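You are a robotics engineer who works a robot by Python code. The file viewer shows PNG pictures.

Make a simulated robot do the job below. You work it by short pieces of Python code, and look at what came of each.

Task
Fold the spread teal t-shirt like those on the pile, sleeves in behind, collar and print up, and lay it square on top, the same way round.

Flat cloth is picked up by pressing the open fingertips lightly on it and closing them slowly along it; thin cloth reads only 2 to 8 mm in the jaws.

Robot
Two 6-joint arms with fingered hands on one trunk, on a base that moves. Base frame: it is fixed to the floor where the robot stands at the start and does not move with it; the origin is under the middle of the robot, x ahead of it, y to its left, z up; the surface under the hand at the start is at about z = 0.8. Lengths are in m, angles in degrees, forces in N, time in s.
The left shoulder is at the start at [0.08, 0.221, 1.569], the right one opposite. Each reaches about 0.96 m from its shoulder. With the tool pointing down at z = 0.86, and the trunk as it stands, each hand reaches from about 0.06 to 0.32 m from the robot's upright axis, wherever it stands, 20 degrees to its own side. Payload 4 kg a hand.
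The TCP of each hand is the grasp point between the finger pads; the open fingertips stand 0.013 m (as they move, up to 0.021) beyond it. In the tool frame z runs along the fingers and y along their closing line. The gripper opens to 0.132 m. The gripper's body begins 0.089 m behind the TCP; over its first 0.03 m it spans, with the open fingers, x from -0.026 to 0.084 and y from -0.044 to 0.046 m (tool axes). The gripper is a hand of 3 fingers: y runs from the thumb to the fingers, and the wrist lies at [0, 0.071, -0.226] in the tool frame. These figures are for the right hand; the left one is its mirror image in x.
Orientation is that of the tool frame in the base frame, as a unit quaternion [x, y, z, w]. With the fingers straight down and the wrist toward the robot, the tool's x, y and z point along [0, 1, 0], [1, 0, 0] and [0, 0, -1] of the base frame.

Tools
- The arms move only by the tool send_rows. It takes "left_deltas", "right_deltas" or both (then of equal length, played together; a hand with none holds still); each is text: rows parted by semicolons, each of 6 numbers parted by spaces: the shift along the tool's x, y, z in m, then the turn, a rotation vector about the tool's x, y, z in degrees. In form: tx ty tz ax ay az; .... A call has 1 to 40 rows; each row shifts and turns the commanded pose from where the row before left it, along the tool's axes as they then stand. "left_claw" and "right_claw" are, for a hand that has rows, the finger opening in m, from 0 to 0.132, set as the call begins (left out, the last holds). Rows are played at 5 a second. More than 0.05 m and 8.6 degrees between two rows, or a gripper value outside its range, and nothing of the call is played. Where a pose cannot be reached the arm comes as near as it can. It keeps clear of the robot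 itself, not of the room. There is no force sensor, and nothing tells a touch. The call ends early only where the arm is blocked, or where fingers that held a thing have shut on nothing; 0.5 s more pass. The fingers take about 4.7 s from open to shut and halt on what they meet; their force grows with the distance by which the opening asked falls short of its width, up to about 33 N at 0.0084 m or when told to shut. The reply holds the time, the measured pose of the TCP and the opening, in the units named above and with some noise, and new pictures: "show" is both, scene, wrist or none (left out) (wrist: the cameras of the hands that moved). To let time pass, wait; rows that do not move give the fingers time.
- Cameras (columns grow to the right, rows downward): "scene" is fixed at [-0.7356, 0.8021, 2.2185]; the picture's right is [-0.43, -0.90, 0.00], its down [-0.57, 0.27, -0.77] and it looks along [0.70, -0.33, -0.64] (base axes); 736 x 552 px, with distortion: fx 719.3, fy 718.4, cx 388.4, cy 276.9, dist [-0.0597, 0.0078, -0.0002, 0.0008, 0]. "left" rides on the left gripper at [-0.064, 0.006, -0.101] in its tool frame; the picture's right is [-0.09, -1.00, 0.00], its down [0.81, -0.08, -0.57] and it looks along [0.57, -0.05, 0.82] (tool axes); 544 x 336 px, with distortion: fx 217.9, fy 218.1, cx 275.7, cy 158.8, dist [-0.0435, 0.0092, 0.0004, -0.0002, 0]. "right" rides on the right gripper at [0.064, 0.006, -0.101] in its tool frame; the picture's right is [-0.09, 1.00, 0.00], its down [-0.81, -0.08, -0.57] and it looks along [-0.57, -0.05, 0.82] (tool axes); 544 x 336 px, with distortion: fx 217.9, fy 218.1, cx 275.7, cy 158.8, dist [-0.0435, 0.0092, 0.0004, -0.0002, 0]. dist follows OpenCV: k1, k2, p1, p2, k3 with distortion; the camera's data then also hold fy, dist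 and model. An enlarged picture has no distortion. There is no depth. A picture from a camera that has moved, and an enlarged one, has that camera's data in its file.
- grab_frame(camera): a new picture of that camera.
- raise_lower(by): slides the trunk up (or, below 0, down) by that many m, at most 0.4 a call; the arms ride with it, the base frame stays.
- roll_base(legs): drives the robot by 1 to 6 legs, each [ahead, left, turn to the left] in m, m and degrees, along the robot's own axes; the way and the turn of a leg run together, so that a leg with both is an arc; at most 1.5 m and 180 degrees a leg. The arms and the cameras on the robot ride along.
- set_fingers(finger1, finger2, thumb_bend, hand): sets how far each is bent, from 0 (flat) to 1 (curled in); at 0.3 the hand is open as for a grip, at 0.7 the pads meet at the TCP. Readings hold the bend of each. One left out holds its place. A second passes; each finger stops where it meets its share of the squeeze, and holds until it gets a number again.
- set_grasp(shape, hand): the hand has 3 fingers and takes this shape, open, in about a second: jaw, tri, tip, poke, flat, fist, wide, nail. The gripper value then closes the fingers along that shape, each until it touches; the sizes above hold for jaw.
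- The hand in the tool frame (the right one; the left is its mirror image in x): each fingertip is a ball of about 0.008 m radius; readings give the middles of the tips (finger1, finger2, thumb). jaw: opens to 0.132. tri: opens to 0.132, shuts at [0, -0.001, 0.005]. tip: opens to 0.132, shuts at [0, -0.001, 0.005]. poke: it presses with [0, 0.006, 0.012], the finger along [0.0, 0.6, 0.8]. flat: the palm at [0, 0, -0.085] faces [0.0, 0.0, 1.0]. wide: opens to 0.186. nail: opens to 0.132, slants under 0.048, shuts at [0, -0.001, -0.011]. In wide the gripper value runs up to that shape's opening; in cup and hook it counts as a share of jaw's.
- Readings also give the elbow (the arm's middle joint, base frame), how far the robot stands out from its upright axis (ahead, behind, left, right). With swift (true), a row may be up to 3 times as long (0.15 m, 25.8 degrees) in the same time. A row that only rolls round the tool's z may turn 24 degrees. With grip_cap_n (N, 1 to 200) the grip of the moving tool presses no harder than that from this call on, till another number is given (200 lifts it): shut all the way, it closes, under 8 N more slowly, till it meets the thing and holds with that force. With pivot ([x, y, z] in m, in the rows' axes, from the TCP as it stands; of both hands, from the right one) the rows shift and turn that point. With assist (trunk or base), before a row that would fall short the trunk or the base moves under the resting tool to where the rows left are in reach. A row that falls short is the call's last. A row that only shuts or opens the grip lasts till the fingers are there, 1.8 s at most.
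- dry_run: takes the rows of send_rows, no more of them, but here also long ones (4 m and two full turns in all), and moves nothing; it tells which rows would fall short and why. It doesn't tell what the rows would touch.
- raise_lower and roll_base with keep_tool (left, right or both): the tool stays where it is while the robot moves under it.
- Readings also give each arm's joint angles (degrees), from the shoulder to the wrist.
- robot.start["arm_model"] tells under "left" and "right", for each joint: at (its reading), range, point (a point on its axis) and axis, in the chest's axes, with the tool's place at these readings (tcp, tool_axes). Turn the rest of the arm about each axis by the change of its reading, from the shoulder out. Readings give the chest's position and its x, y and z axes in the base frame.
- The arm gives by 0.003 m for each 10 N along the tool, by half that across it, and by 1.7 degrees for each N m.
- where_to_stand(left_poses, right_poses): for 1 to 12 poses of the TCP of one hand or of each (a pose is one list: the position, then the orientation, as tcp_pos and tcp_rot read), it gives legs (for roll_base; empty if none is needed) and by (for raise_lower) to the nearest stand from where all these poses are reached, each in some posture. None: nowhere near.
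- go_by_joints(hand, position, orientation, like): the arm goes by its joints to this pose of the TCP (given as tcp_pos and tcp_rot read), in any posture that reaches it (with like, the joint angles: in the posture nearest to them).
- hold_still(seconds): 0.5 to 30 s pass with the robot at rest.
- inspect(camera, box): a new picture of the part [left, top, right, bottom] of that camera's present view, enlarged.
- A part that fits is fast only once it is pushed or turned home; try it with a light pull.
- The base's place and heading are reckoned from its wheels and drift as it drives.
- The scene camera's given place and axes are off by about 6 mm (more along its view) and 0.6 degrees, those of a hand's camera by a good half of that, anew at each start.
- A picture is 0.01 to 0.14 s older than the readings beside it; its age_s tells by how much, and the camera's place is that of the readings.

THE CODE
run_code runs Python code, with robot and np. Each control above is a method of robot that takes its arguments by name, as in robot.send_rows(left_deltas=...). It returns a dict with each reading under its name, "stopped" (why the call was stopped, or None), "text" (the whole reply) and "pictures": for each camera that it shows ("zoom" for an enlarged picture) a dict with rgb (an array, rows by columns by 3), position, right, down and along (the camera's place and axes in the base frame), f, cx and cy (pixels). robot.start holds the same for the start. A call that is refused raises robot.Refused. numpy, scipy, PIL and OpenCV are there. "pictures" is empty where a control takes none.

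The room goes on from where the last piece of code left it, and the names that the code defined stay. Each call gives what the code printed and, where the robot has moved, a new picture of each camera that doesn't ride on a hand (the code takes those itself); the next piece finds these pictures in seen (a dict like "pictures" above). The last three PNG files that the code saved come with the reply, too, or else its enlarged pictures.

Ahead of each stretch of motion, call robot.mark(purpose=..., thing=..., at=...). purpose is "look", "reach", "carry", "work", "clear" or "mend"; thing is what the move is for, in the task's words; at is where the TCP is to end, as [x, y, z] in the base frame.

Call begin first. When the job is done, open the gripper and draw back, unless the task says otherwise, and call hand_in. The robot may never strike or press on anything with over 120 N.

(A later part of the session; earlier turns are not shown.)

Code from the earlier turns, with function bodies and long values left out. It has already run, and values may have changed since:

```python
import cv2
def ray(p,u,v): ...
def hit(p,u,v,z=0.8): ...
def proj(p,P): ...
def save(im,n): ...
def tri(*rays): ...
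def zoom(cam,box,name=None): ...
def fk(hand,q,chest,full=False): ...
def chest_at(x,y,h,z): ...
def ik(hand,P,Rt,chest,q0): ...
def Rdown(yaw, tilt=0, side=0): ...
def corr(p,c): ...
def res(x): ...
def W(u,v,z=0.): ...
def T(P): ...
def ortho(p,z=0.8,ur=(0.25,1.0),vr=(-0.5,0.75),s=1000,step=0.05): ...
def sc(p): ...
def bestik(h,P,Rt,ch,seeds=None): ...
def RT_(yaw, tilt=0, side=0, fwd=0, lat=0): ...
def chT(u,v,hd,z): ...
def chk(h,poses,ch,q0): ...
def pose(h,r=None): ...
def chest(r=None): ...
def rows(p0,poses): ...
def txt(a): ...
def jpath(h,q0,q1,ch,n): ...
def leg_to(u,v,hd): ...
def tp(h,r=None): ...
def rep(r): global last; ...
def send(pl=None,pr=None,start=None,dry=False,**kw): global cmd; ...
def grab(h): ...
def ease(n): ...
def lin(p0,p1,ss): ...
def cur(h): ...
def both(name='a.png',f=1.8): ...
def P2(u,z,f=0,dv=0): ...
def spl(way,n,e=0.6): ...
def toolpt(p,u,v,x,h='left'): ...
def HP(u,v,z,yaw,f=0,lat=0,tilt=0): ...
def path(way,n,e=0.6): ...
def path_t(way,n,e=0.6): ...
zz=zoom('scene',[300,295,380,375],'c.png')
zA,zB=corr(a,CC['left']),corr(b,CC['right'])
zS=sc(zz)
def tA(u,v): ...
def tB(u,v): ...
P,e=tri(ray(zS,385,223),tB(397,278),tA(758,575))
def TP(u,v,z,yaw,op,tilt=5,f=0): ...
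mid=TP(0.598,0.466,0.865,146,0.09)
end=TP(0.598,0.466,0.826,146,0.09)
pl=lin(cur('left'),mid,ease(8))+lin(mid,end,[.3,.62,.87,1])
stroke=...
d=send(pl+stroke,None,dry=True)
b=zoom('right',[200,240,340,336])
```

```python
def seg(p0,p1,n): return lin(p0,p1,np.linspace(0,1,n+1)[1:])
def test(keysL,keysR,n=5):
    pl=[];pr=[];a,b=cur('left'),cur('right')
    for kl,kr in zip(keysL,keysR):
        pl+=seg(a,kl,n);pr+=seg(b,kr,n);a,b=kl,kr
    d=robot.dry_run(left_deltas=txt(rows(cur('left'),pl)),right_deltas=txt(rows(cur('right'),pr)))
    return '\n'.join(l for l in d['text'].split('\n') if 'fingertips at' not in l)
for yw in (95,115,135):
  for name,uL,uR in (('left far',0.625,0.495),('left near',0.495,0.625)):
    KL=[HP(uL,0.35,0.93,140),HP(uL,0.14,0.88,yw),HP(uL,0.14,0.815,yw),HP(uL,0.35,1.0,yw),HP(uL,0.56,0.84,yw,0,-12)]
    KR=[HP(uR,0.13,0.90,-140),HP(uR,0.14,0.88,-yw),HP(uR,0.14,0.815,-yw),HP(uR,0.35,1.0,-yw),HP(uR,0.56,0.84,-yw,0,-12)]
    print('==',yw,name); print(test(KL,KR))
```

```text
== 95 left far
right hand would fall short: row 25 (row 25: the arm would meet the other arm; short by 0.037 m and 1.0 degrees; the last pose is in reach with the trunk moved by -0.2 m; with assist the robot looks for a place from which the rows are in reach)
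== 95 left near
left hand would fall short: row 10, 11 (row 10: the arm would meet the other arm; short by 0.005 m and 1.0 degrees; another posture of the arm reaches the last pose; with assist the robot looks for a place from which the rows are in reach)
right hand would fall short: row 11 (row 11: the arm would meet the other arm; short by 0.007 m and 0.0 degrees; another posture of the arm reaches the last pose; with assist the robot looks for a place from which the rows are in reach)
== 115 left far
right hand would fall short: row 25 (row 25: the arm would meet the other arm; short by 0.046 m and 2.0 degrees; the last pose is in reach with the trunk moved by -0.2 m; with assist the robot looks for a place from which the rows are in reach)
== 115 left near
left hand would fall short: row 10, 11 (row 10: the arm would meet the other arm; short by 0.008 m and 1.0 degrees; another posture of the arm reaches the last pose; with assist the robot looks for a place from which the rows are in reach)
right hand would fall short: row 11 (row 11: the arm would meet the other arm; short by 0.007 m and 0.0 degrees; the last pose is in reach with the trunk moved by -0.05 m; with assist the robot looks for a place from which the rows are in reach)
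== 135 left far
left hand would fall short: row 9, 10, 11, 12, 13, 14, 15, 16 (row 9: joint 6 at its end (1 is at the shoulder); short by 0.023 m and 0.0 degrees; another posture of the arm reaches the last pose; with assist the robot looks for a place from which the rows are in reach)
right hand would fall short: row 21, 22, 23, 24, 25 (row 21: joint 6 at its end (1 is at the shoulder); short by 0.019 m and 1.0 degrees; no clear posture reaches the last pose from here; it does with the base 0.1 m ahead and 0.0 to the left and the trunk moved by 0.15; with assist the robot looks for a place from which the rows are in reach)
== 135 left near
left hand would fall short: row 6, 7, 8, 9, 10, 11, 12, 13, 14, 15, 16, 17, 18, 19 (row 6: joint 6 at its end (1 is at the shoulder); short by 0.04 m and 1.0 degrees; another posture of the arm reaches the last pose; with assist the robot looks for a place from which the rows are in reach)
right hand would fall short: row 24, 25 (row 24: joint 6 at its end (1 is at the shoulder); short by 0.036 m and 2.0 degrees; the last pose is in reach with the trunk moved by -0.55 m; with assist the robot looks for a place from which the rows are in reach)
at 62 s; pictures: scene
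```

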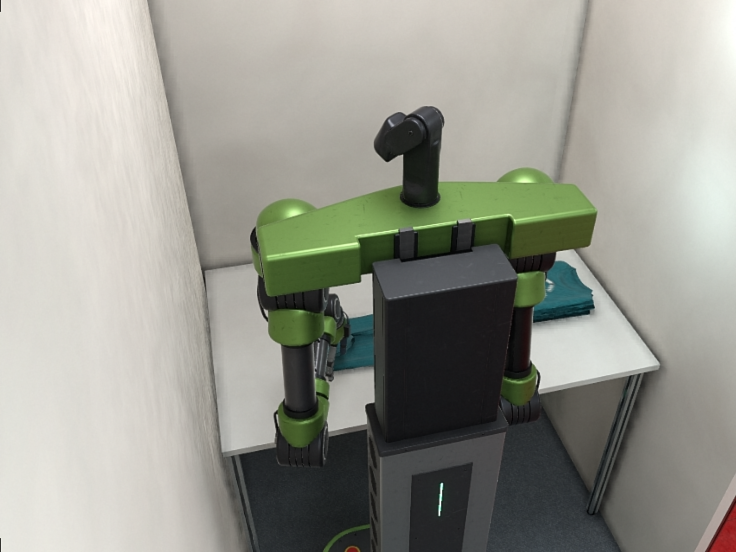

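```python
uL,uR=0.625,0.495
for yw,ve,lL,lR,fR in ((90,0.56,-12,0,0),(90,0.56,-12,-5,10),(90,0.53,-15,-10,10),(90,0.56,-15,-15,20),(90,0.52,-20,-20,15)):
    KL=[HP(uL,0.35,0.93,140),HP(uL,0.14,0.88,yw),HP(uL,0.14,0.815,yw),HP(uL,0.35,1.0,yw),HP(uL,ve,0.84,yw,0,lL)]
    KR=[HP(uR,0.13,0.90,-140),HP(uR,0.14,0.88,-yw),HP(uR,0.14,0.815,-yw),HP(uR,0.35,1.0,-yw),HP(uR,ve,0.84,-yw,fR,lR)]
    print('==G3',yw,ve,lL,lR,fR,test(KL,KR))
for lat,sh in ((-30,0.349),(-45,0.349),(-45,0.30),(-60,0.349)):
    uL,uR=0.62,0.485; du=0.045
    KL=[HP(uL,0.37,0.9,120),HP(uL,0.37,0.815,90),HP(uL,0.37,1.13,90),HP(uL+du,-0.31+sh,1.13,90),HP(uL+du,-0.2+sh,0.98,90,0,lat*.6),HP(uL+du,-0.11+sh,0.89,90,0,lat),HP(uL+du,-0.04+sh,0.92,90,0,lat)]
    KR=[HP(uR,0.2,0.9,-120),HP(uR,0.37,0.815,-90),HP(uR,0.37,1.13,-90),HP(uR+du,-0.31+sh,1.13,-90),HP(uR+du,-0.2+sh,0.98,-90,0,lat*.6),HP(uR+du,-0.11+sh,0.89,-90,0,lat),HP(uR+du,-0.04+sh,0.92,-90,0,lat)]
    print('==G4',lat,sh,test(KL,KR))
```

```text
==G3 90 0.56 -12 0 0 every row is in reach
==G3 90 0.56 -12 -5 10 every row is in reach
==G3 90 0.53 -15 -10 10 every row is in reach
==G3 90 0.56 -15 -15 20 right hand would fall short: row 24, 25 (row 24: the arm would meet the other arm; short by 0.011 m and 1.0 degrees; the last pose is in reach with the trunk moved by -0.2 m; with assist the robot looks for a place from which the rows are in reach)
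==G3 90 0.52 -20 -20 15 right hand would fall short: row 25 (row 25: the arm would meet the other arm; short by 0.016 m and 2.0 degrees; the last pose is in reach with the trunk moved by -0.2 m; with assist the robot looks for a place from which the rows are in reach)
==G4 -30 0.349 left hand would fall short: row 14, 15, 16, 17, 18, 19, 20, 21, 22, 23, 24, 25, 26, 27 (row 14: joint 5 at its end (1 is at the shoulder); short by 0.009 m and 0.0 degrees; another posture of the arm reaches the last pose; with assist the robot looks for a place from which the rows are in reach)
right hand would fall short: row 14, 15, 16, 17, 18, 19, 20, 21, 22, 23, 24, 25, 26, 27, 28, 29 (row 14: joint 5 at its end (1 is at the shoulder); short by 0.015 m and 0.0 degrees; another posture of the arm reaches the last pose; with assist the robot looks for a place from which the rows are in reach)
==G4 -45 0.349 left hand would fall short: row 14, 15, 16, 17, 18, 19, 20, 21, 22, 23, 24, 25, 26, 27 (row 14: joint 5 at its end (1 is at the shoulder); short by 0.009 m and 0.0 degrees; another posture of the arm reaches the last pose; with assist the robot looks for a place from which the rows are in reach)
right hand would fall short: row 14, 15, 16, 17, 18, 19, 20, 21, 22, 23, 24, 25, 26, 27, 28, 29, 30, 31, 32, 33, 34, 35 (row 14: joint 5 at its end (1 is at the shoulder); short by 0.015 m and 0.0 degrees; the last pose is in reach with the trunk moved by 0.05 m; with assist the robot looks for a place from which the rows are in reach)
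==G4 -45 0.3 left hand would fall short: row 14, 15, 16, 17, 18, 19, 20, 21, 22, 23, 24, 25, 26, 27, 28, 29 (row 14: joint 5 at its end (1 is at the shoulder); short by 0.009 m and 0.0 degrees; another posture of the arm reaches the last pose; with assist the robot looks for a place from which the rows are in reach)
right hand would fall short: row 14, 15, 16, 17, 18, 19, 20, 21, 22, 23, 24, 25, 26, 27, 28, 29, 30, 31, 32, 33, 34, 35 (row 14: joint 5 at its end (1 is at the shoulder); short by 0.015 m and 0.0 degrees; the last pose is in reach with the trunk moved by 0.05 m; with assist the robot looks for a place from which the rows are in reach)
==G4 -60 0.349 left hand would fall short: row 14, 15, 16, 17, 18, 19, 20, 21, 22, 23, 24, 25, 26 (row 14: joint 5 at its end (1 is at the shoulder); short by 0.009 m and 0.0 degrees; another posture of the arm reaches the last pose; with assist the robot looks for a place from which the rows are in reach)
right hand would fall short: row 14, 15, 16, 17, 18, 19, 20, 21, 22, 23, 24, 25, 26, 27, 28, 29, 30, 31, 32, 33, 34, 35 (row 14: joint 5 at its end (1 is at the shoulder); short by 0.015 m and 0.0 degrees; no clear posture reaches the last pose from here; it does with the base -0.071 m ahead and 0.071 to the left; it does with the tool turned by [9.0, -7.0, 9.0] degrees about the base axes; with assist the robot looks for a place from which the rows are in reach)
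at 62 s; pictures: scene
```

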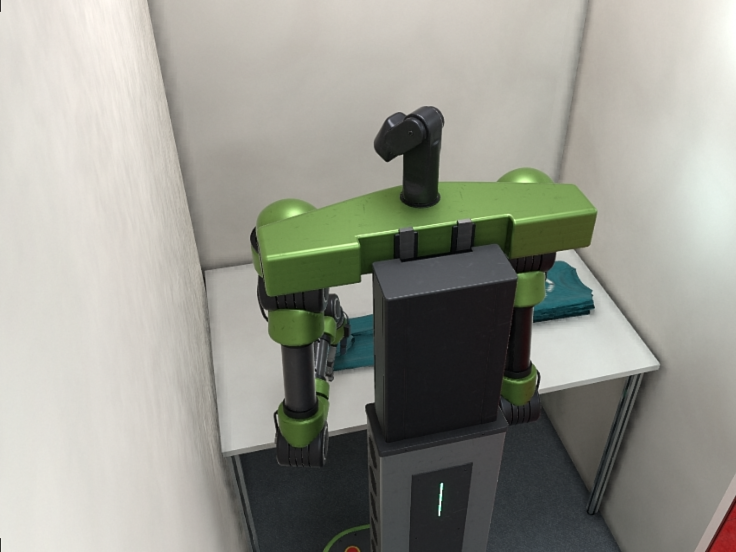

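```python
for lat,sh,dz in ((-30,0.349,0.15),(-45,0.349,0.15),(-45,0.28,0.15),(-45,0.349,0.19),(-45,0.42,0.15)):
    uL,uR=0.62,0.485; du=0.045
    KL=[HP(uL,0.37,0.9,120),HP(uL,0.37,0.815,90),HP(uL,0.37,1.13-dz,90),HP(uL+du,-0.31+sh,1.13-dz,90),HP(uL+du,-0.2+sh,0.98-dz,90,0,lat*.6),HP(uL+du,-0.11+sh,0.89-dz,90,0,lat),HP(uL+du,-0.04+sh,0.92-dz,90,0,lat)]
    KR=[HP(uR,0.2,0.9,-120),HP(uR,0.37,0.815,-90),HP(uR,0.37,1.13-dz,-90),HP(uR+du,-0.31+sh,1.13-dz,-90),HP(uR+du,-0.2+sh,0.98-dz,-90,0,lat*.6),HP(uR+du,-0.11+sh,0.89-dz,-90,0,lat),HP(uR+du,-0.04+sh,0.92-dz,-90,0,lat)]
    print('==G4',lat,sh,dz,test(KL,KR))
```

```text
==G4 -30 0.349 0.15 left hand would fall short: row 19, 20, 21, 22 (row 19: the arm would meet the other arm; short by 0.019 m and 0.0 degrees; another posture of the arm reaches the last pose; with assist the robot looks for a place from which the rows are in reach)
right hand would fall short: row 17, 18, 19, 20, 21, 22, 23 (row 17: joint 5 at its end (1 is at the shoulder); short by 0.011 m and 0.0 degrees; another posture of the arm reaches the last pose; with assist the robot looks for a place from which the rows are in reach)
==G4 -45 0.349 0.15 left hand would fall short: row 19, 20, 21, 30, 31, 32 (row 19: the arm would meet the other arm; short by 0.019 m and 0.0 degrees; another posture of the arm reaches the last pose; with assist the robot looks for a place from which the rows are in reach)
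right hand would fall short: row 17, 18, 19, 20, 21, 22, 23 (row 17: joint 5 at its end (1 is at the shoulder); short by 0.011 m and 0.0 degrees; the last pose is in reach with the trunk moved by -0.05 m; with assist the robot looks for a place from which the rows are in reach)
==G4 -45 0.28 0.15 left hand would fall short: row 18, 19, 20, 21, 22, 23, 24, 28, 29, 30, 31, 32, 33, 34 (row 18: the arm would meet the other arm; short by 0.014 m and 0.0 degrees; another posture of the arm reaches the last pose; with assist the robot looks for a place from which the rows are in reach)
right hand would fall short: row 17, 18, 19, 20, 21, 22, 23, 24 (row 17: joint 5 at its end (1 is at the shoulder); short by 0.039 m and 0.0 degrees; another posture of the arm reaches the last pose; with assist the robot looks for a place from which the rows are in reach)
==G4 -45 0.349 0.19 left hand would fall short: row 28, 29, 30, 31, 32, 33, 34, 35 (row 28: the arm is stretched; short by 0.026 m and 4.0 degrees; the last pose is in reach with the trunk moved by -0.15 m; with assist the robot looks for a place from which the rows are in reach)
right hand would fall short: row 18, 19, 20, 21, 22, 32, 33, 34, 35 (row 18: joint 5 at its end (1 is at the shoulder); short by 0.022 m and 0.0 degrees; the last pose is in reach with the trunk moved by -0.1 m; with assist the robot looks for a place from which the rows are in reach)
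==G4 -45 0.42 0.15 left hand would fall short: row 20, 30, 31 (row 20: the arm would meet the other arm; short by 0.003 m and 0.0 degrees; another posture of the arm reaches the last pose; with assist the robot looks for a place from which the rows are in reach)
right hand would fall short: row 18, 19, 20, 21, 22 (row 18: joint 5 at its end (1 is at the shoulder); short by 0.034 m and 0.0 degrees; the last pose is in reach with the trunk moved by -0.15 m; with assist the robot looks for a place from which the rows are in reach)
at 62 s; pictures: scene
```

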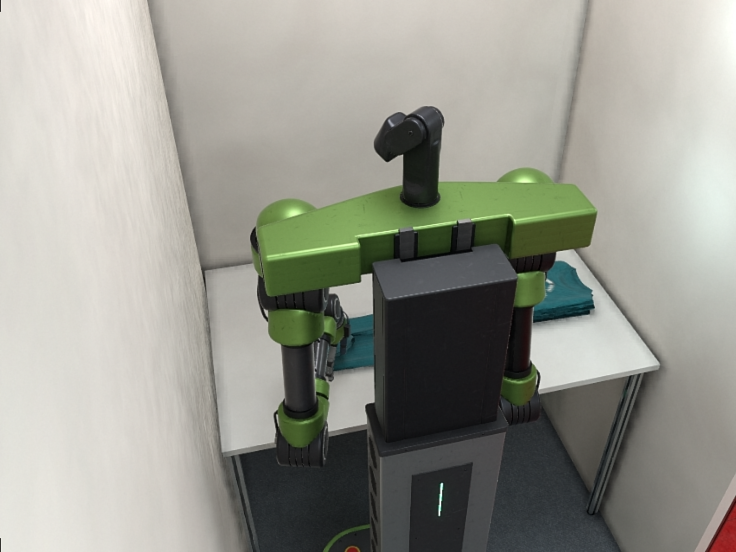

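```python
robot.mark(purpose='reach',thing='hem of the t-shirt',at=W(0.625,0.14,0.815).tolist())
pl=path([(0.4407,0.4628,0.853,146,0,0,5),(0.47,0.455,0.90,140,0,0,3),(0.55,0.42,0.95,122,0,0,0),(0.615,0.36,0.965,105,0,0,0)],10,e=0.4)
pr=path([(0.578,0.135,0.881,-166,25.8,0,0),(0.55,0.135,0.89,-145,15,0,0),(0.52,0.137,0.89,-120,5,0,0),(0.497,0.14,0.885,-98,0,0,0)],10,e=0.2)
d=send(pl,pr,dry=True)
if 'every row' in d['text']:
    r=send(pl,pr,left_claw=0.034,right_claw=0.034)
    L16,R16=both('b.png')
    save(ortho(L16,0.812,(0.40,0.72),(0.05,0.65),2000),'a.png'); save(ortho(R16,0.808,(0.40,0.72),(0.05,0.35),2000),'c.png')
```

```text
left rows 10 max 0.0309 5.68
right rows 10 max 0.0092 8.28
every row is in reach
left fingertips at the last pose, as now bent (base frame): [[0.681, 0.289, 0.958], [0.657, 0.288, 0.958], [0.677, 0.182, 0.96]]
right fingertips at the last pose, as now bent (base frame): [[0.518, 0.017, 0.879], [0.495, 0.025, 0.879], [0.523, 0.067, 0.88]]
t 64.1 stopped None base [0.0768 0.3488] 0.3 chest z 1.3781
  left [0.6158 0.3587 0.9645] yaw 105.0 z [-0.005  0.003 -1.   ] open 0.0339 q [-17.8, 18.0, 0.0, 105.7, 33.0, -98.0, 135.0] 
     tips [[-0.0109, 0.0242, 0.0047], [0.0118, 0.0246, 0.0051], [0.0008, -0.0266, 0.0043]] [0.6, 0.6, 0.6]
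  right [0.497  0.1406 0.8841] yaw -98.0 z [ 0.002  0.    -1.   ] open 0.0336 q [9.4, -5.6, 0.0, 120.5, 43.0, -109.4, 105.6] 
     tips [[0.011, 0.0248, 0.0051], [-0.0116, 0.0254, 0.005], [0.0, -0.0259, 0.0031]] [0.6, 0.6, 0.6]
at 64 s; pictures: scene, b.png, a.png, c.png
```

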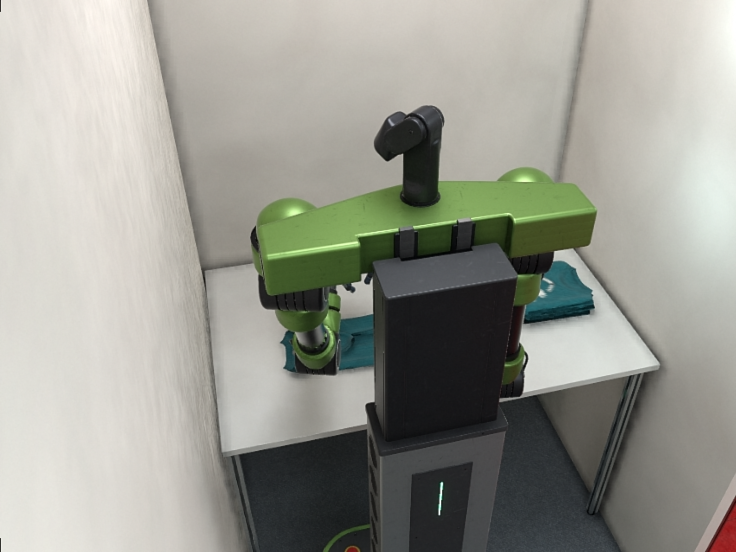

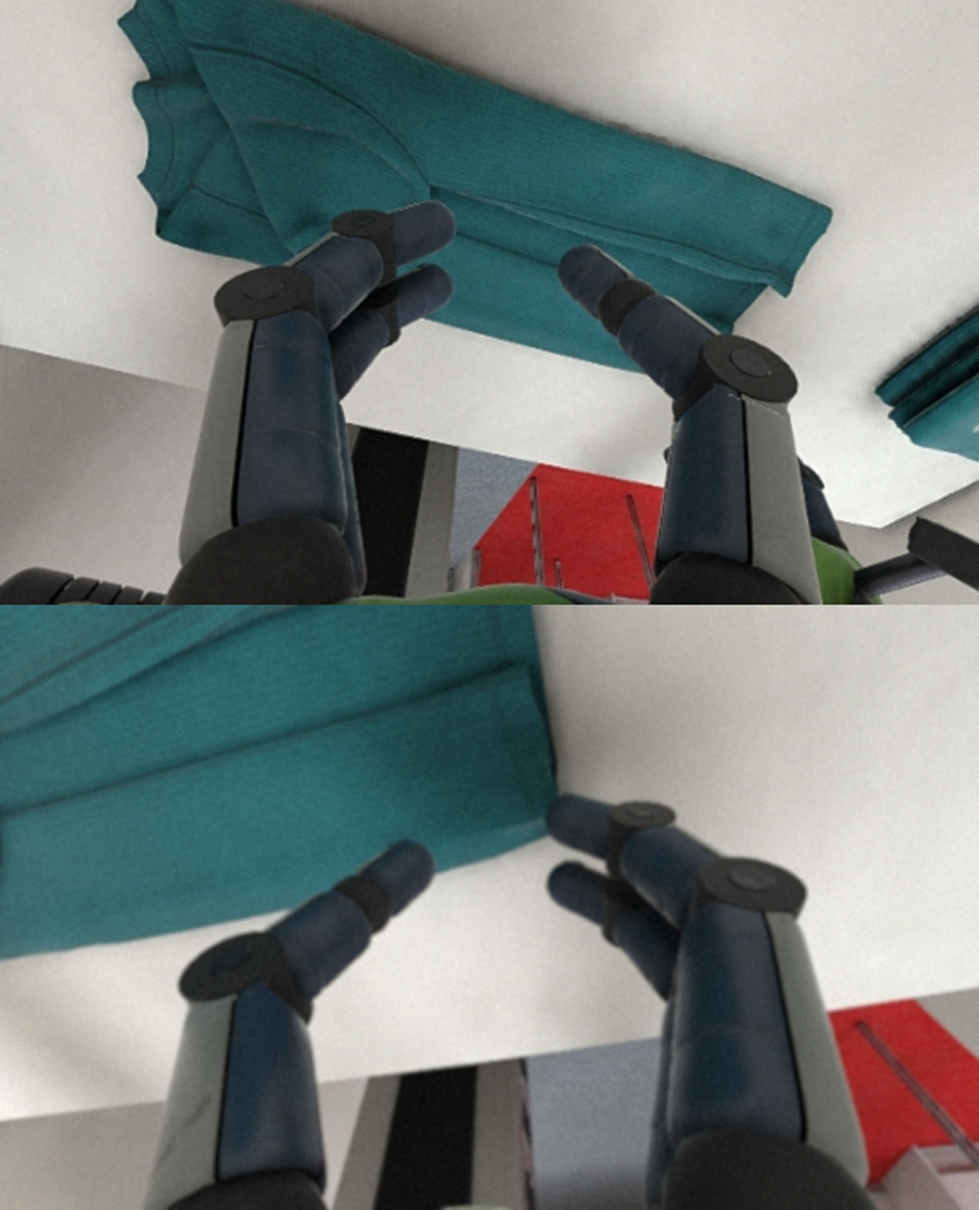

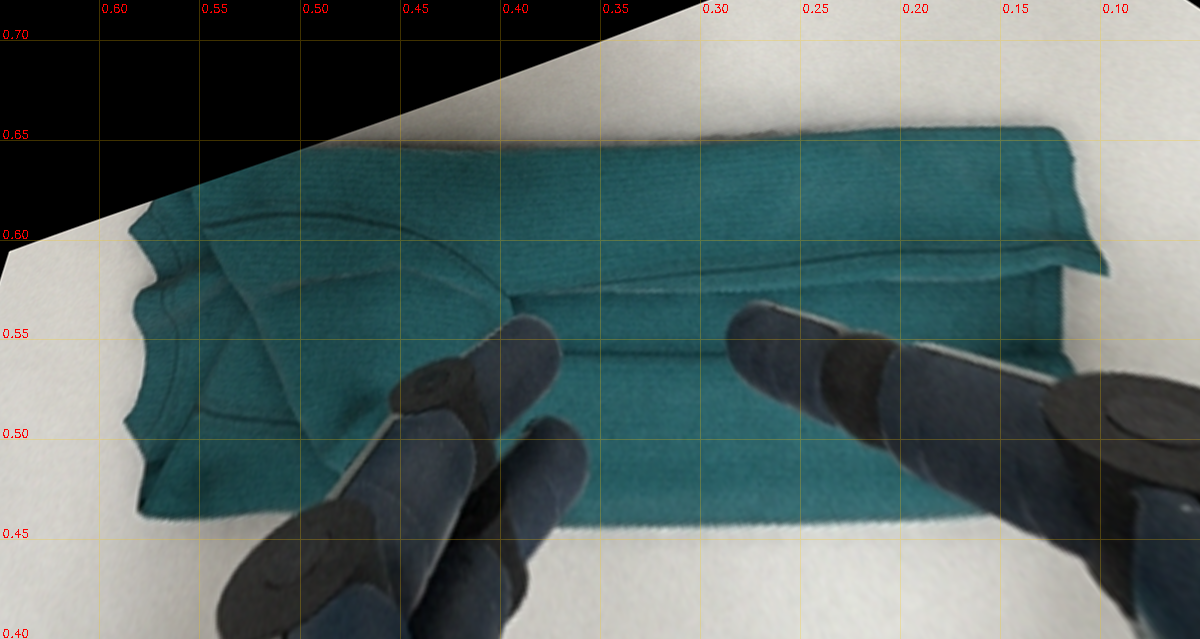

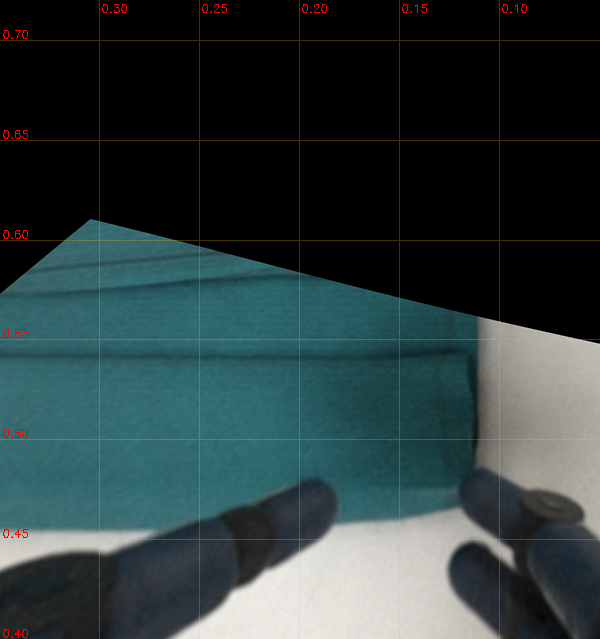

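```python
pl=path([(0.615,0.36,0.965,105,0,0,0),(0.626,0.24,0.92,96,0,0,0.5),(0.628,0.165,0.87,92,0,0,1),(0.627,0.149,0.84,92,0,0,1.4),(0.627,0.148,0.816,92,0,0,1.4)],14,e=0.8)
pr=path_t([(0.497,0.14,0.885,-98,0,0,0),(0.494,0.145,0.87,-95,0,0,0.5),(0.492,0.148,0.85,-92,0,0,1),(0.492,0.148,0.816,-92,0,0,1.4)],14,e=0.8)
d=send(pl,pr,dry=True)
if 'every row' in d['text']:
    r=send(pl,pr)
    L17,R17=both('b.png')
```

```text
left rows 14 max 0.0286 1.69
right rows 14 max 0.008 1.18
every row is in reach
left fingertips at the last pose, as now bent (base frame): [[0.66, 0.047, 0.811], [0.636, 0.052, 0.811], [0.64, 0.0, 0.811]]
right fingertips at the last pose, as now bent (base frame): [[0.517, 0.025, 0.811], [0.494, 0.031, 0.811], [0.517, 0.078, 0.811]]
t 67.4 stopped None base [0.0768 0.3488] 0.3 chest z 1.3784
  left [0.6278 0.1463 0.8182] yaw 92.2 z [-0.003  0.022 -1.   ] open 0.0342 q [-37.4, 34.2, 0.0, 54.9, 32.1, -65.8, 122.1] 
     tips [[-0.0116, 0.0252, 0.0045], [0.0118, 0.0246, 0.0051], [0.0008, -0.0266, 0.0043]] [0.6, 0.6, 0.6]
  right [0.4921 0.1484 0.8178] yaw -92.4 z [-0.003 -0.018 -1.   ] open 0.0339 q [7.4, -7.5, 0.0, 111.1, 40.2, -103.5, 95.0] 
     tips [[0.011, 0.0248, 0.0051], [-0.0116, 0.0254, 0.005], [0.0, -0.0259, 0.0031]] [0.59, 0.6, 0.6]
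at 67 s; pictures: scene, b.png
```

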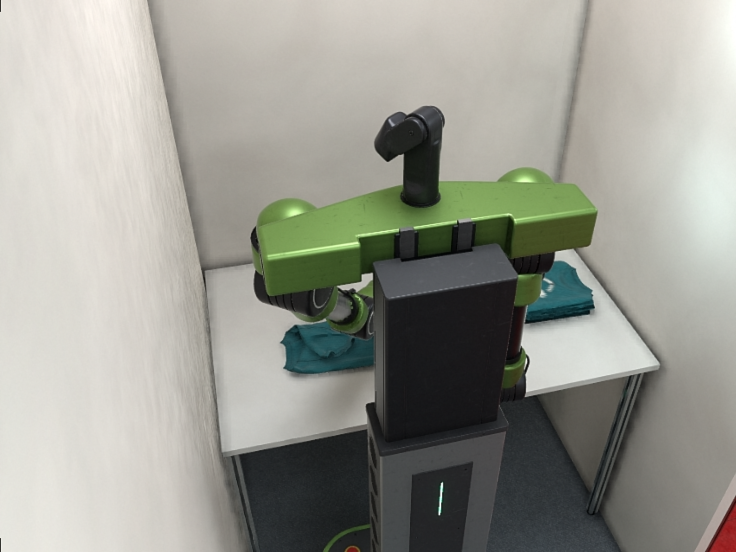

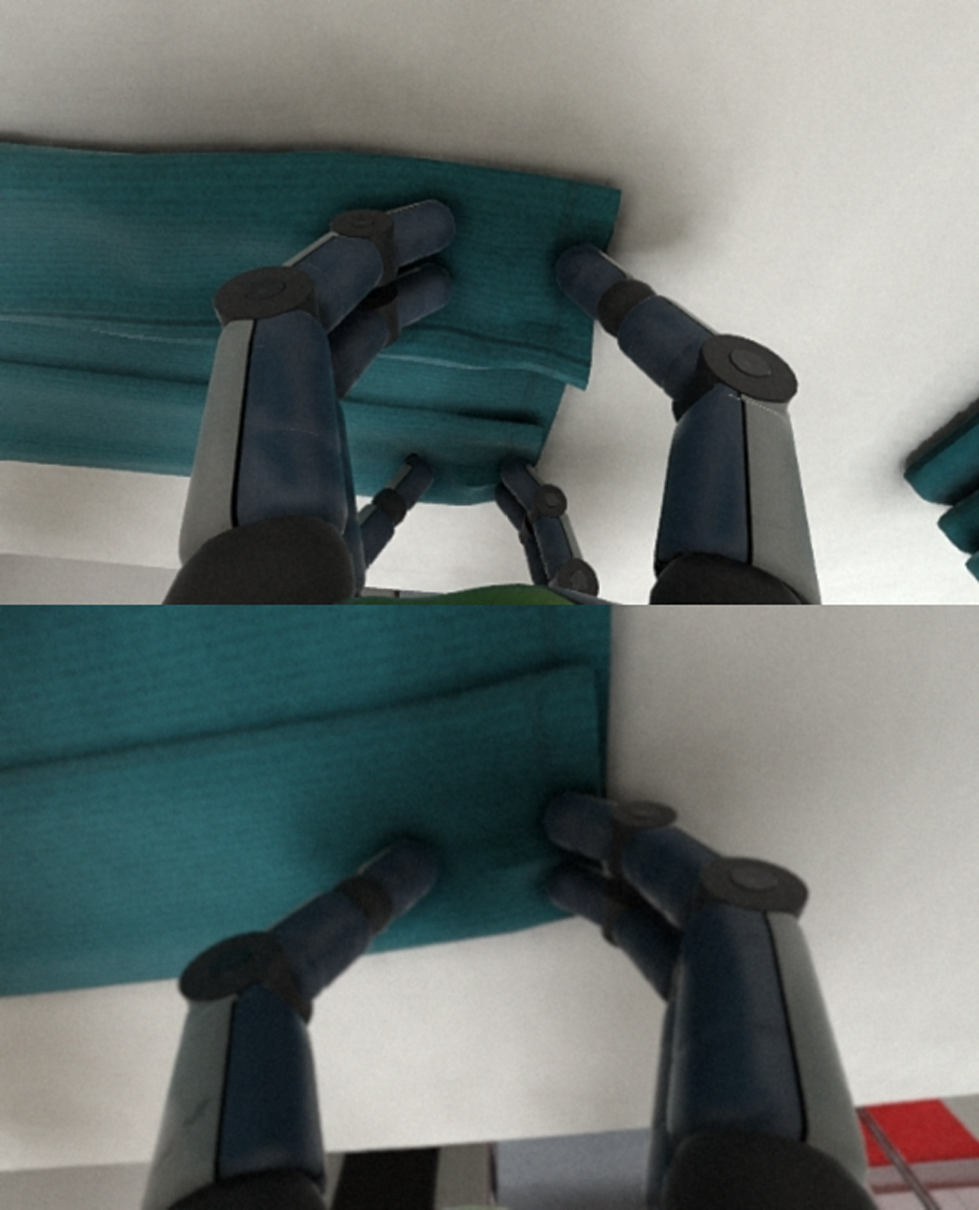

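```python
r=send([cur('left')]*8,[cur('right')]*8,left_claw=0.0,right_claw=0.0)
robot.mark(purpose='work',thing='fold the hem up to the collar',at=W(0.62,0.505,0.845).tolist())
pl=path([(0.627,0.148,0.816,92,0,0,1.4),(0.627,0.153,0.845,92,0,2,0),(0.626,0.175,0.885,92,0,4,0),(0.625,0.21,0.918,92,0,4,0)],8)
pr=path([(0.492,0.148,0.816,-92,0,0,1.4),(0.492,0.153,0.845,-92,2,2,0),(0.49,0.175,0.885,-92,5,4,0),(0.489,0.21,0.918,-92,8,4,0)],8)
d=send(pl,pr,dry=True)
if 'every row' in d['text']:
    r=send(pl,pr)
    L18,R18=both('b.png'); zz=zoom('scene',[270,290,380,390],'c.png')
```

```text
t 71.1 stopped None base [0.0768 0.3488] 0.3 chest z 1.3781
  left [0.6286 0.1468 0.8182] yaw 92.2 z [-0.001  0.024 -1.   ] open 0.0011 q [-37.4, 34.3, 0.0, 54.8, 31.9, -65.8, 122.1] 
     tips [[-0.012, 0.0048, 0.0057], [0.0119, 0.0056, 0.0051], [0.0003, -0.012, 0.0038]] [0.71, 0.71, 0.67]
  right [0.4924 0.1485 0.8181] yaw -92.5 z [-0.001 -0.018 -1.   ] open 0.0017 q [7.4, -7.5, 0.0, 111.2, 40.2, -103.5, 95.0] 
     tips [[0.0121, 0.0041, 0.0043], [-0.012, 0.0034, 0.0047], [-0.0002, -0.0131, 0.0028]] [0.71, 0.72, 0.67]
left rows 8 max 0.0202 1.01
right rows 8 max 0.0202 1.96
every row is in reach
left fingertips at the last pose, as now bent (base frame): [[0.667, 0.09, 0.912], [0.643, 0.095, 0.913], [0.652, 0.075, 0.912]]
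right fingertips at the last pose, as now bent (base frame): [[0.532, 0.107, 0.914], [0.509, 0.113, 0.911], [0.524, 0.126, 0.916]]
t 73.4 stopped None base [0.0768 0.3488] 0.3 chest z 1.3781
  left [0.6253 0.2093 0.9171] yaw 92.0 z [ 0.     0.07  -0.998] open 0.0006 q [-33.3, 29.0, 0.0, 80.8, 28.6, -87.1, 129.5] 
     tips [[-0.0121, 0.0042, 0.0049], [0.013, 0.0037, 0.0054], [-0.0003, -0.0098, 0.0032]] [0.71, 0.72, 0.68]
  right [0.4894 0.2097 0.9179] yaw -92.2 z [ 0.135  0.072 -0.988] open 0.0014 q [0.1, -9.5, 0.0, 128.8, 45.6, -103.4, 107.3] 
     tips [[0.0121, 0.0041, 0.0043], [-0.012, 0.0034, 0.0047], [-0.0002, -0.0131, 0.0028]] [0.72, 0.72, 0.67]
at 74 s; pictures: scene, b.png, c.png
```

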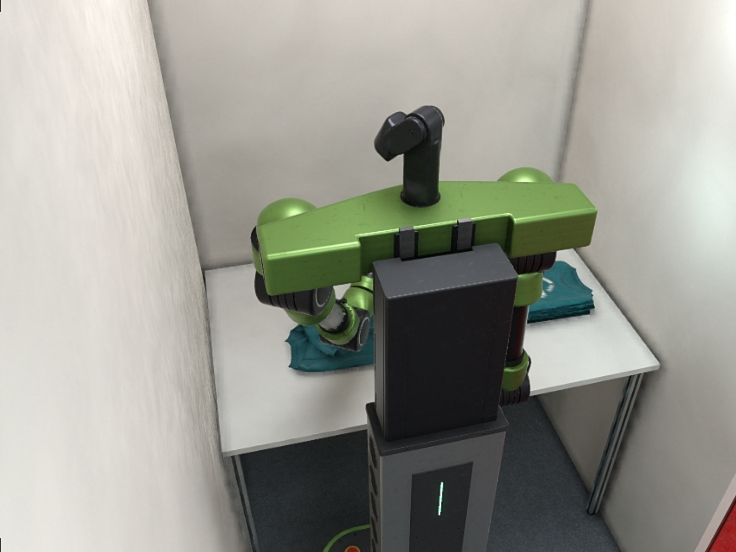

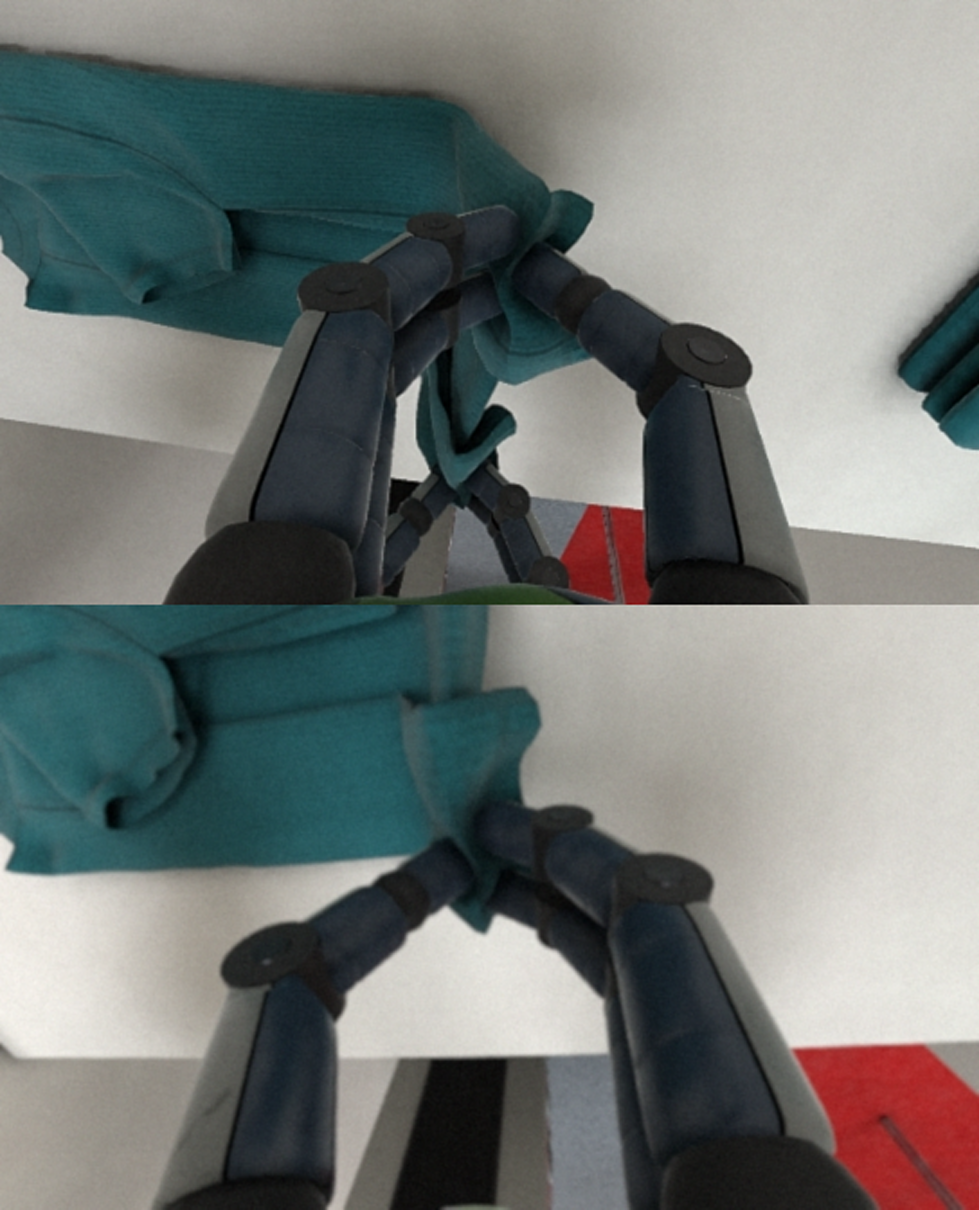

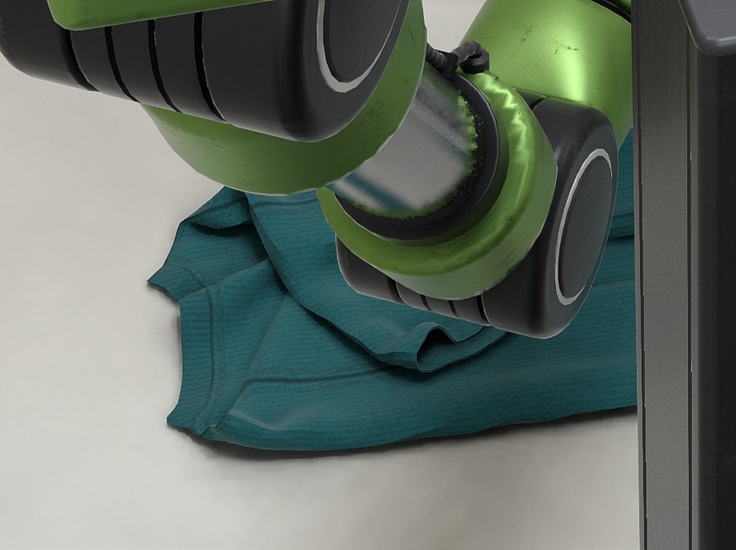

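```python
zS=sc(zz)
for n,u,v in [('col far',148,283),('col near',168,420),('neck mid',180,330),('near sh',240,445),('near edge',600,410)]: print(n,T(hit(zS,u,v,0.806)))
def arc(ve,lL,lR,fR):
    vf=ve-0.172
    pl=path([(0.625,0.21,0.918,92,0,4,0),(0.624,vf-0.06,0.962,92,0,2,0),(0.623,vf,0.98,92,0,-3,0),(0.622,vf+0.06,0.962,92,0,lL*.5,0),(0.621,vf+0.12,0.91,92,0,lL*.8,0),(0.62,ve-0.015,0.868,92,0,lL,0),(0.62,ve,0.848,92,0,lL,0)],20)
    pr=path([(0.489,0.21,0.918,-92,8,4,0),(0.488,vf-0.06,0.962,-92,10,2,0),(0.487,vf,0.98,-92,11,-3,0),(0.486,vf+0.06,0.962,-92,11,lR*.5,0),(0.485,vf+0.12,0.91,-92,10,lR*.8,0),(0.484,ve-0.015,0.868,-92,fR,lR,0),(0.484,ve,0.848,-92,fR,lR,0)],20)
    return pl,pr
for a in ((0.50,-22,-18,10),(0.50,-20,-14,10)):
    pl,pr=arc(*a); d=send(pl,pr,dry=True)
```

```text
col far [0.6051 0.5734 0.806 ]
col near [0.5067 0.5772 0.806 ]
neck mid [0.5674 0.5624 0.806 ]
near sh [0.4812 0.5453 0.806 ]
near edge [0.4606 0.3691 0.806 ]
left rows 20 max 0.024 3.25
right rows 20 max 0.024 2.35
every row is in reach
left fingertips at the last pose, as now bent (base frame): [[0.716, 0.372, 0.841], [0.693, 0.376, 0.842], [0.703, 0.362, 0.849]]
right fingertips at the last pose, as now bent (base frame): [[0.583, 0.392, 0.847], [0.56, 0.396, 0.843], [0.575, 0.41, 0.841]]
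left rows 20 max 0.024 2.79
right rows 20 max 0.024 1.95
every row is in reach
left fingertips at the last pose, as now bent (base frame): [[0.716, 0.373, 0.841], [0.693, 0.376, 0.842], [0.703, 0.362, 0.848]]
right fingertips at the last pose, as now bent (base frame): [[0.583, 0.392, 0.846], [0.56, 0.396, 0.842], [0.575, 0.411, 0.842]]
at 74 s; pictures: scene
```

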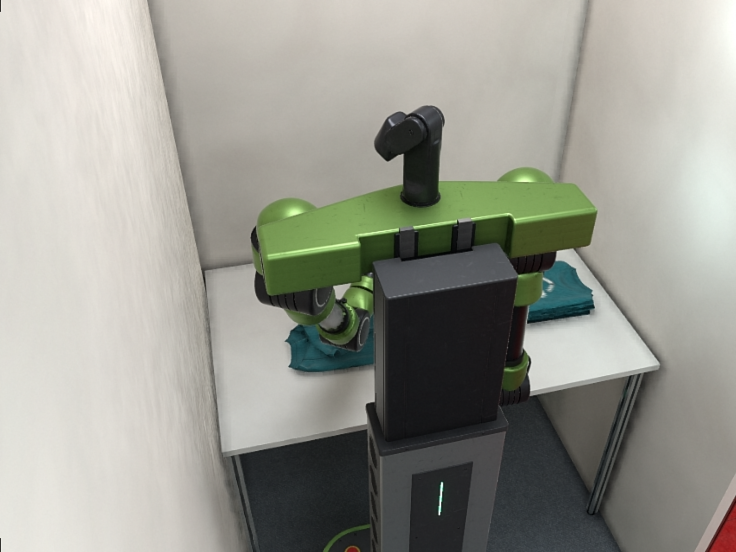

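```python
pl,pr=arc(0.50,-22,-18,10)
r=send(pl,pr)
L19,R19=both('b.png')
save(np.vstack([ortho(L19,0.815,(0.40,0.72),(0.25,0.65),1800),ortho(R19,0.815,(0.40,0.72),(0.25,0.65),1800)]),'a.png')
zz=zoom('scene',[270,290,380,390],'c.png')
```

```text
t 79.2 stopped None base [0.0768 0.3488] 0.3 chest z 1.3781
  left [0.6204 0.4998 0.8475] yaw 92.1 z [-0.003 -0.374 -0.928] open 0.0006 q [10.1, 12.9, 0.0, 85.3, 62.8, -101.8, 93.9] 
     tips [[-0.0121, 0.0042, 0.0049], [0.0119, 0.0037, 0.0041], [-0.0003, -0.0098, 0.0032]] [0.72, 0.72, 0.68]
  right [0.4855 0.5011 0.8483] yaw -92.0 z [ 0.172 -0.3   -0.938] open 0.0017 q [-53.1, 14.5, 0.0, 91.5, 6.1, -82.3, 140.5] 
     tips [[0.0121, 0.0041, 0.0043], [-0.012, 0.0034, 0.0047], [-0.0006, -0.0114, 0.0031]] [0.72, 0.72, 0.67]
at 79 s; pictures: scene, b.png, a.png, c.png
```

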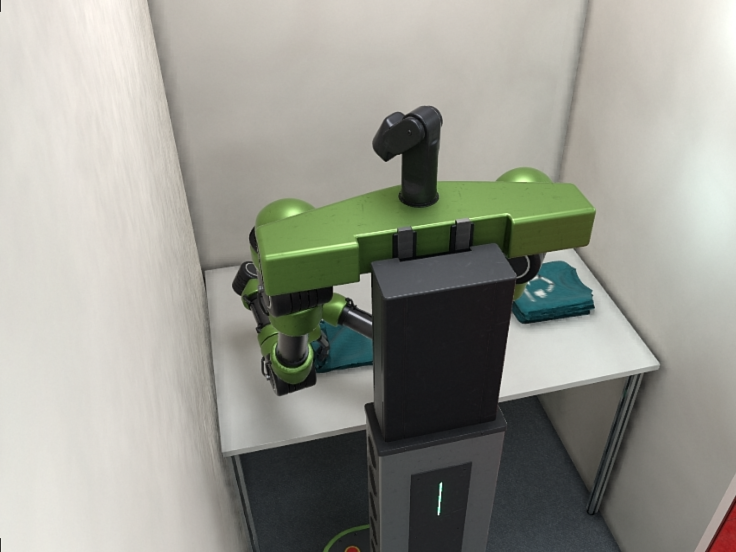

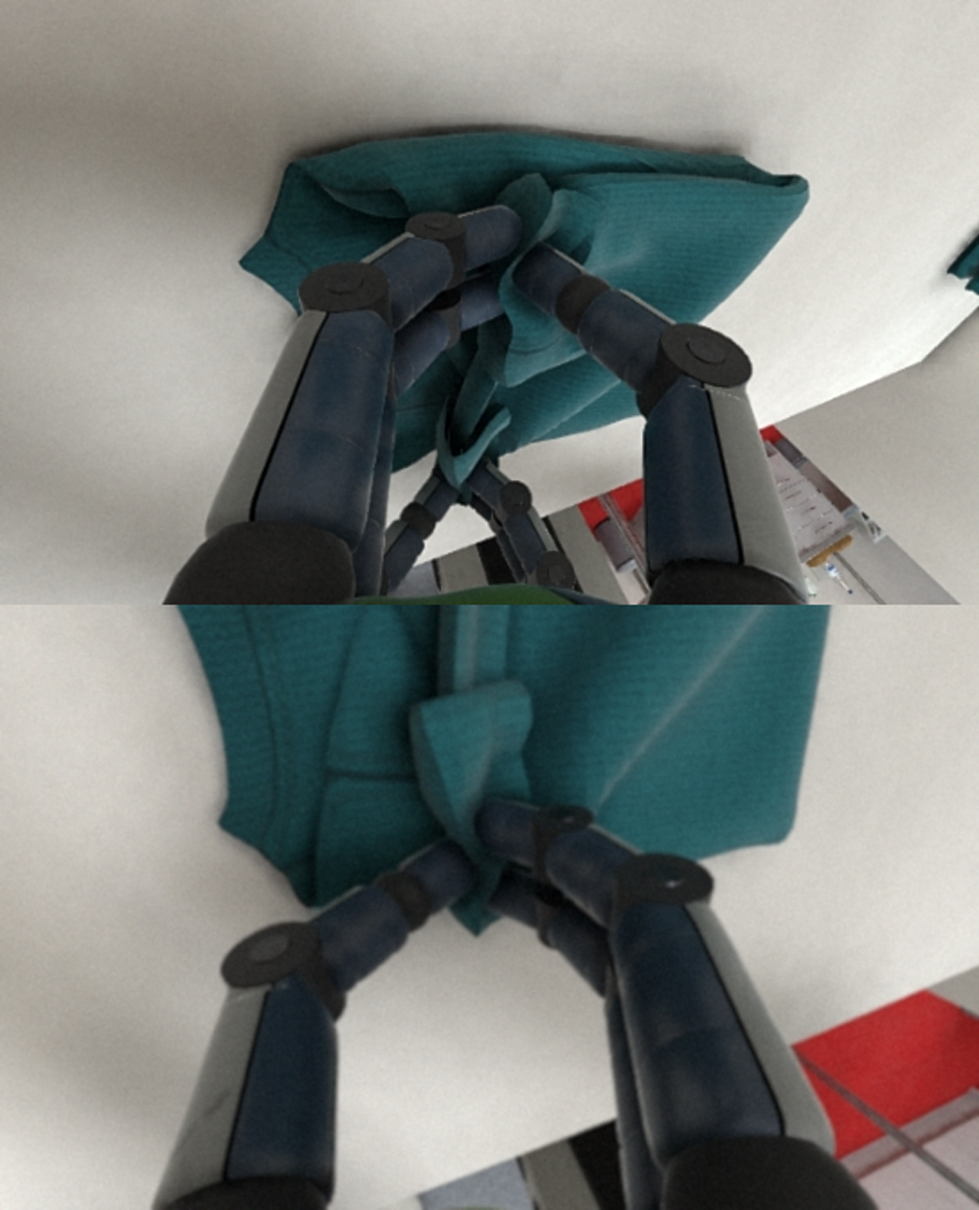

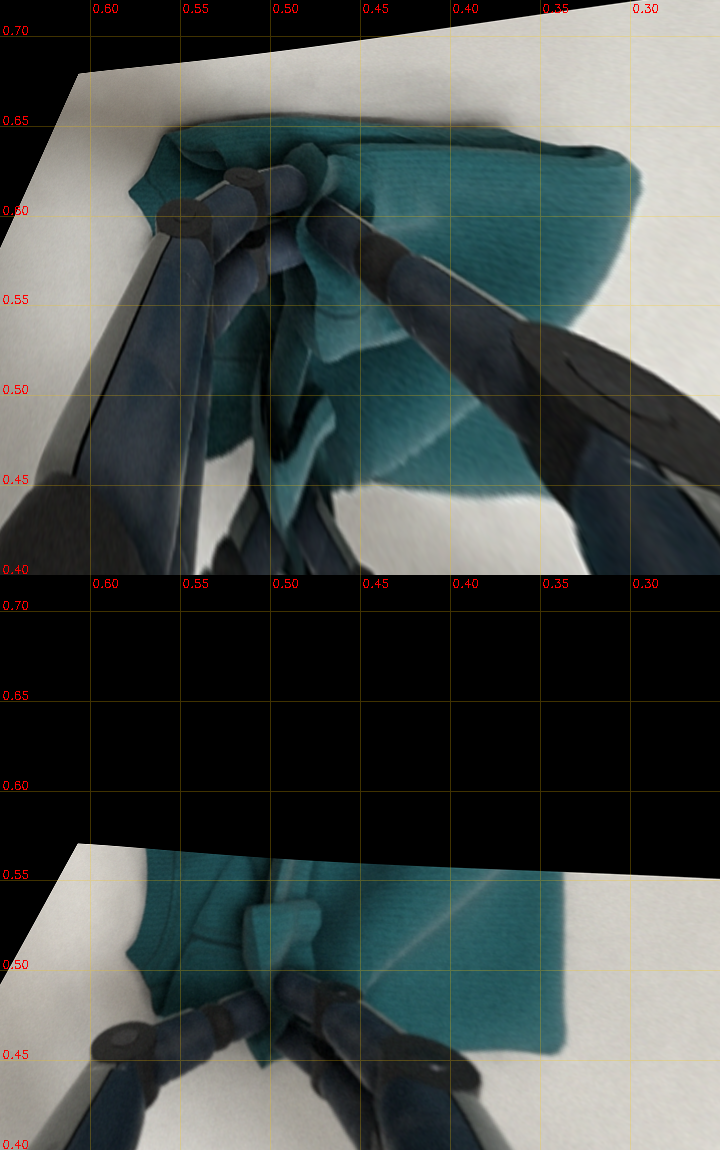

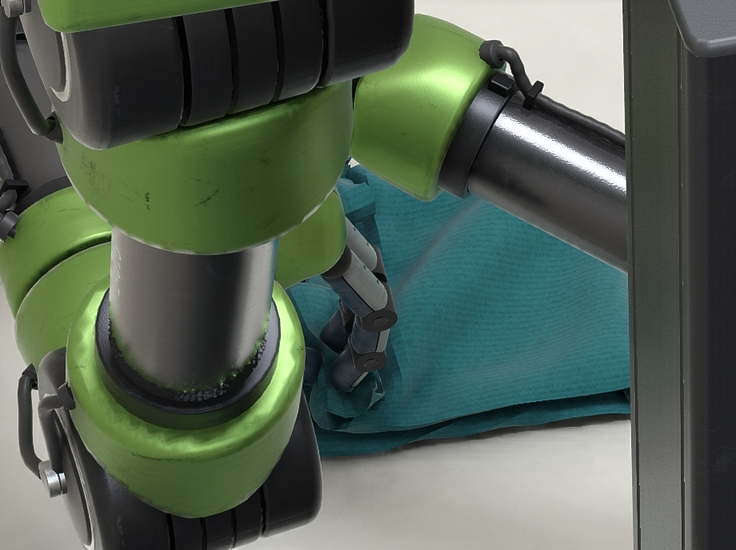

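```python
robot.mark(purpose='clear',thing='hem of the t-shirt',at=W(0.62,0.50,0.853).tolist())
pl=path_t([(0.62,0.50,0.848,92,0,-22,0),(0.62,0.501,0.851,92,0,-20,0),(0.62,0.501,0.853,92,0,-12,0)],12)
pr=path_t([(0.484,0.50,0.848,-92,10,-18,0),(0.486,0.501,0.851,-92,8,-15,0),(0.488,0.501,0.853,-92,5,-6,0)],12)
d=send(pl,pr,dry=True)
if 'every row' in d['text']:
    r=send(pl,pr,left_claw=0.07,right_claw=0.07)
    L20,R20=both('b.png')
```

```text
left rows 12 max 0.0006 1.63
right rows 12 max 0.0007 1.9
every row is in reach
left fingertips at the last pose, as now bent (base frame): [[0.717, 0.374, 0.847], [0.693, 0.378, 0.848], [0.703, 0.363, 0.852]]
right fingertips at the last pose, as now bent (base frame): [[0.587, 0.392, 0.85], [0.564, 0.398, 0.848], [0.579, 0.411, 0.849]]
t 82.2 stopped None base [0.0768 0.3488] 0.3 chest z 1.3781
  left [0.6209 0.5006 0.8527] yaw 92.0 z [-0.002 -0.21  -0.978] open 0.0706 q [6.1, 12.4, 0.0, 90.5, 53.4, -101.6, 98.0] 
     tips [[-0.0118, 0.0432, 0.0051], [0.0117, 0.0431, 0.0051], [0.0004, -0.0445, 0.0033]] [0.49, 0.49, 0.48]
  right [0.4896 0.5015 0.8527] yaw -92.2 z [ 0.084 -0.103 -0.991] open 0.0697 q [-47.2, 11.4, 0.0, 96.1, 18.6, -78.2, 138.3] 
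     tips [[0.012, 0.0434, 0.0051], [-0.0124, 0.0434, 0.0048], [0.0005, -0.0436, 0.004]] [0.49, 0.49, 0.49]
at 82 s; pictures: scene, b.png
```

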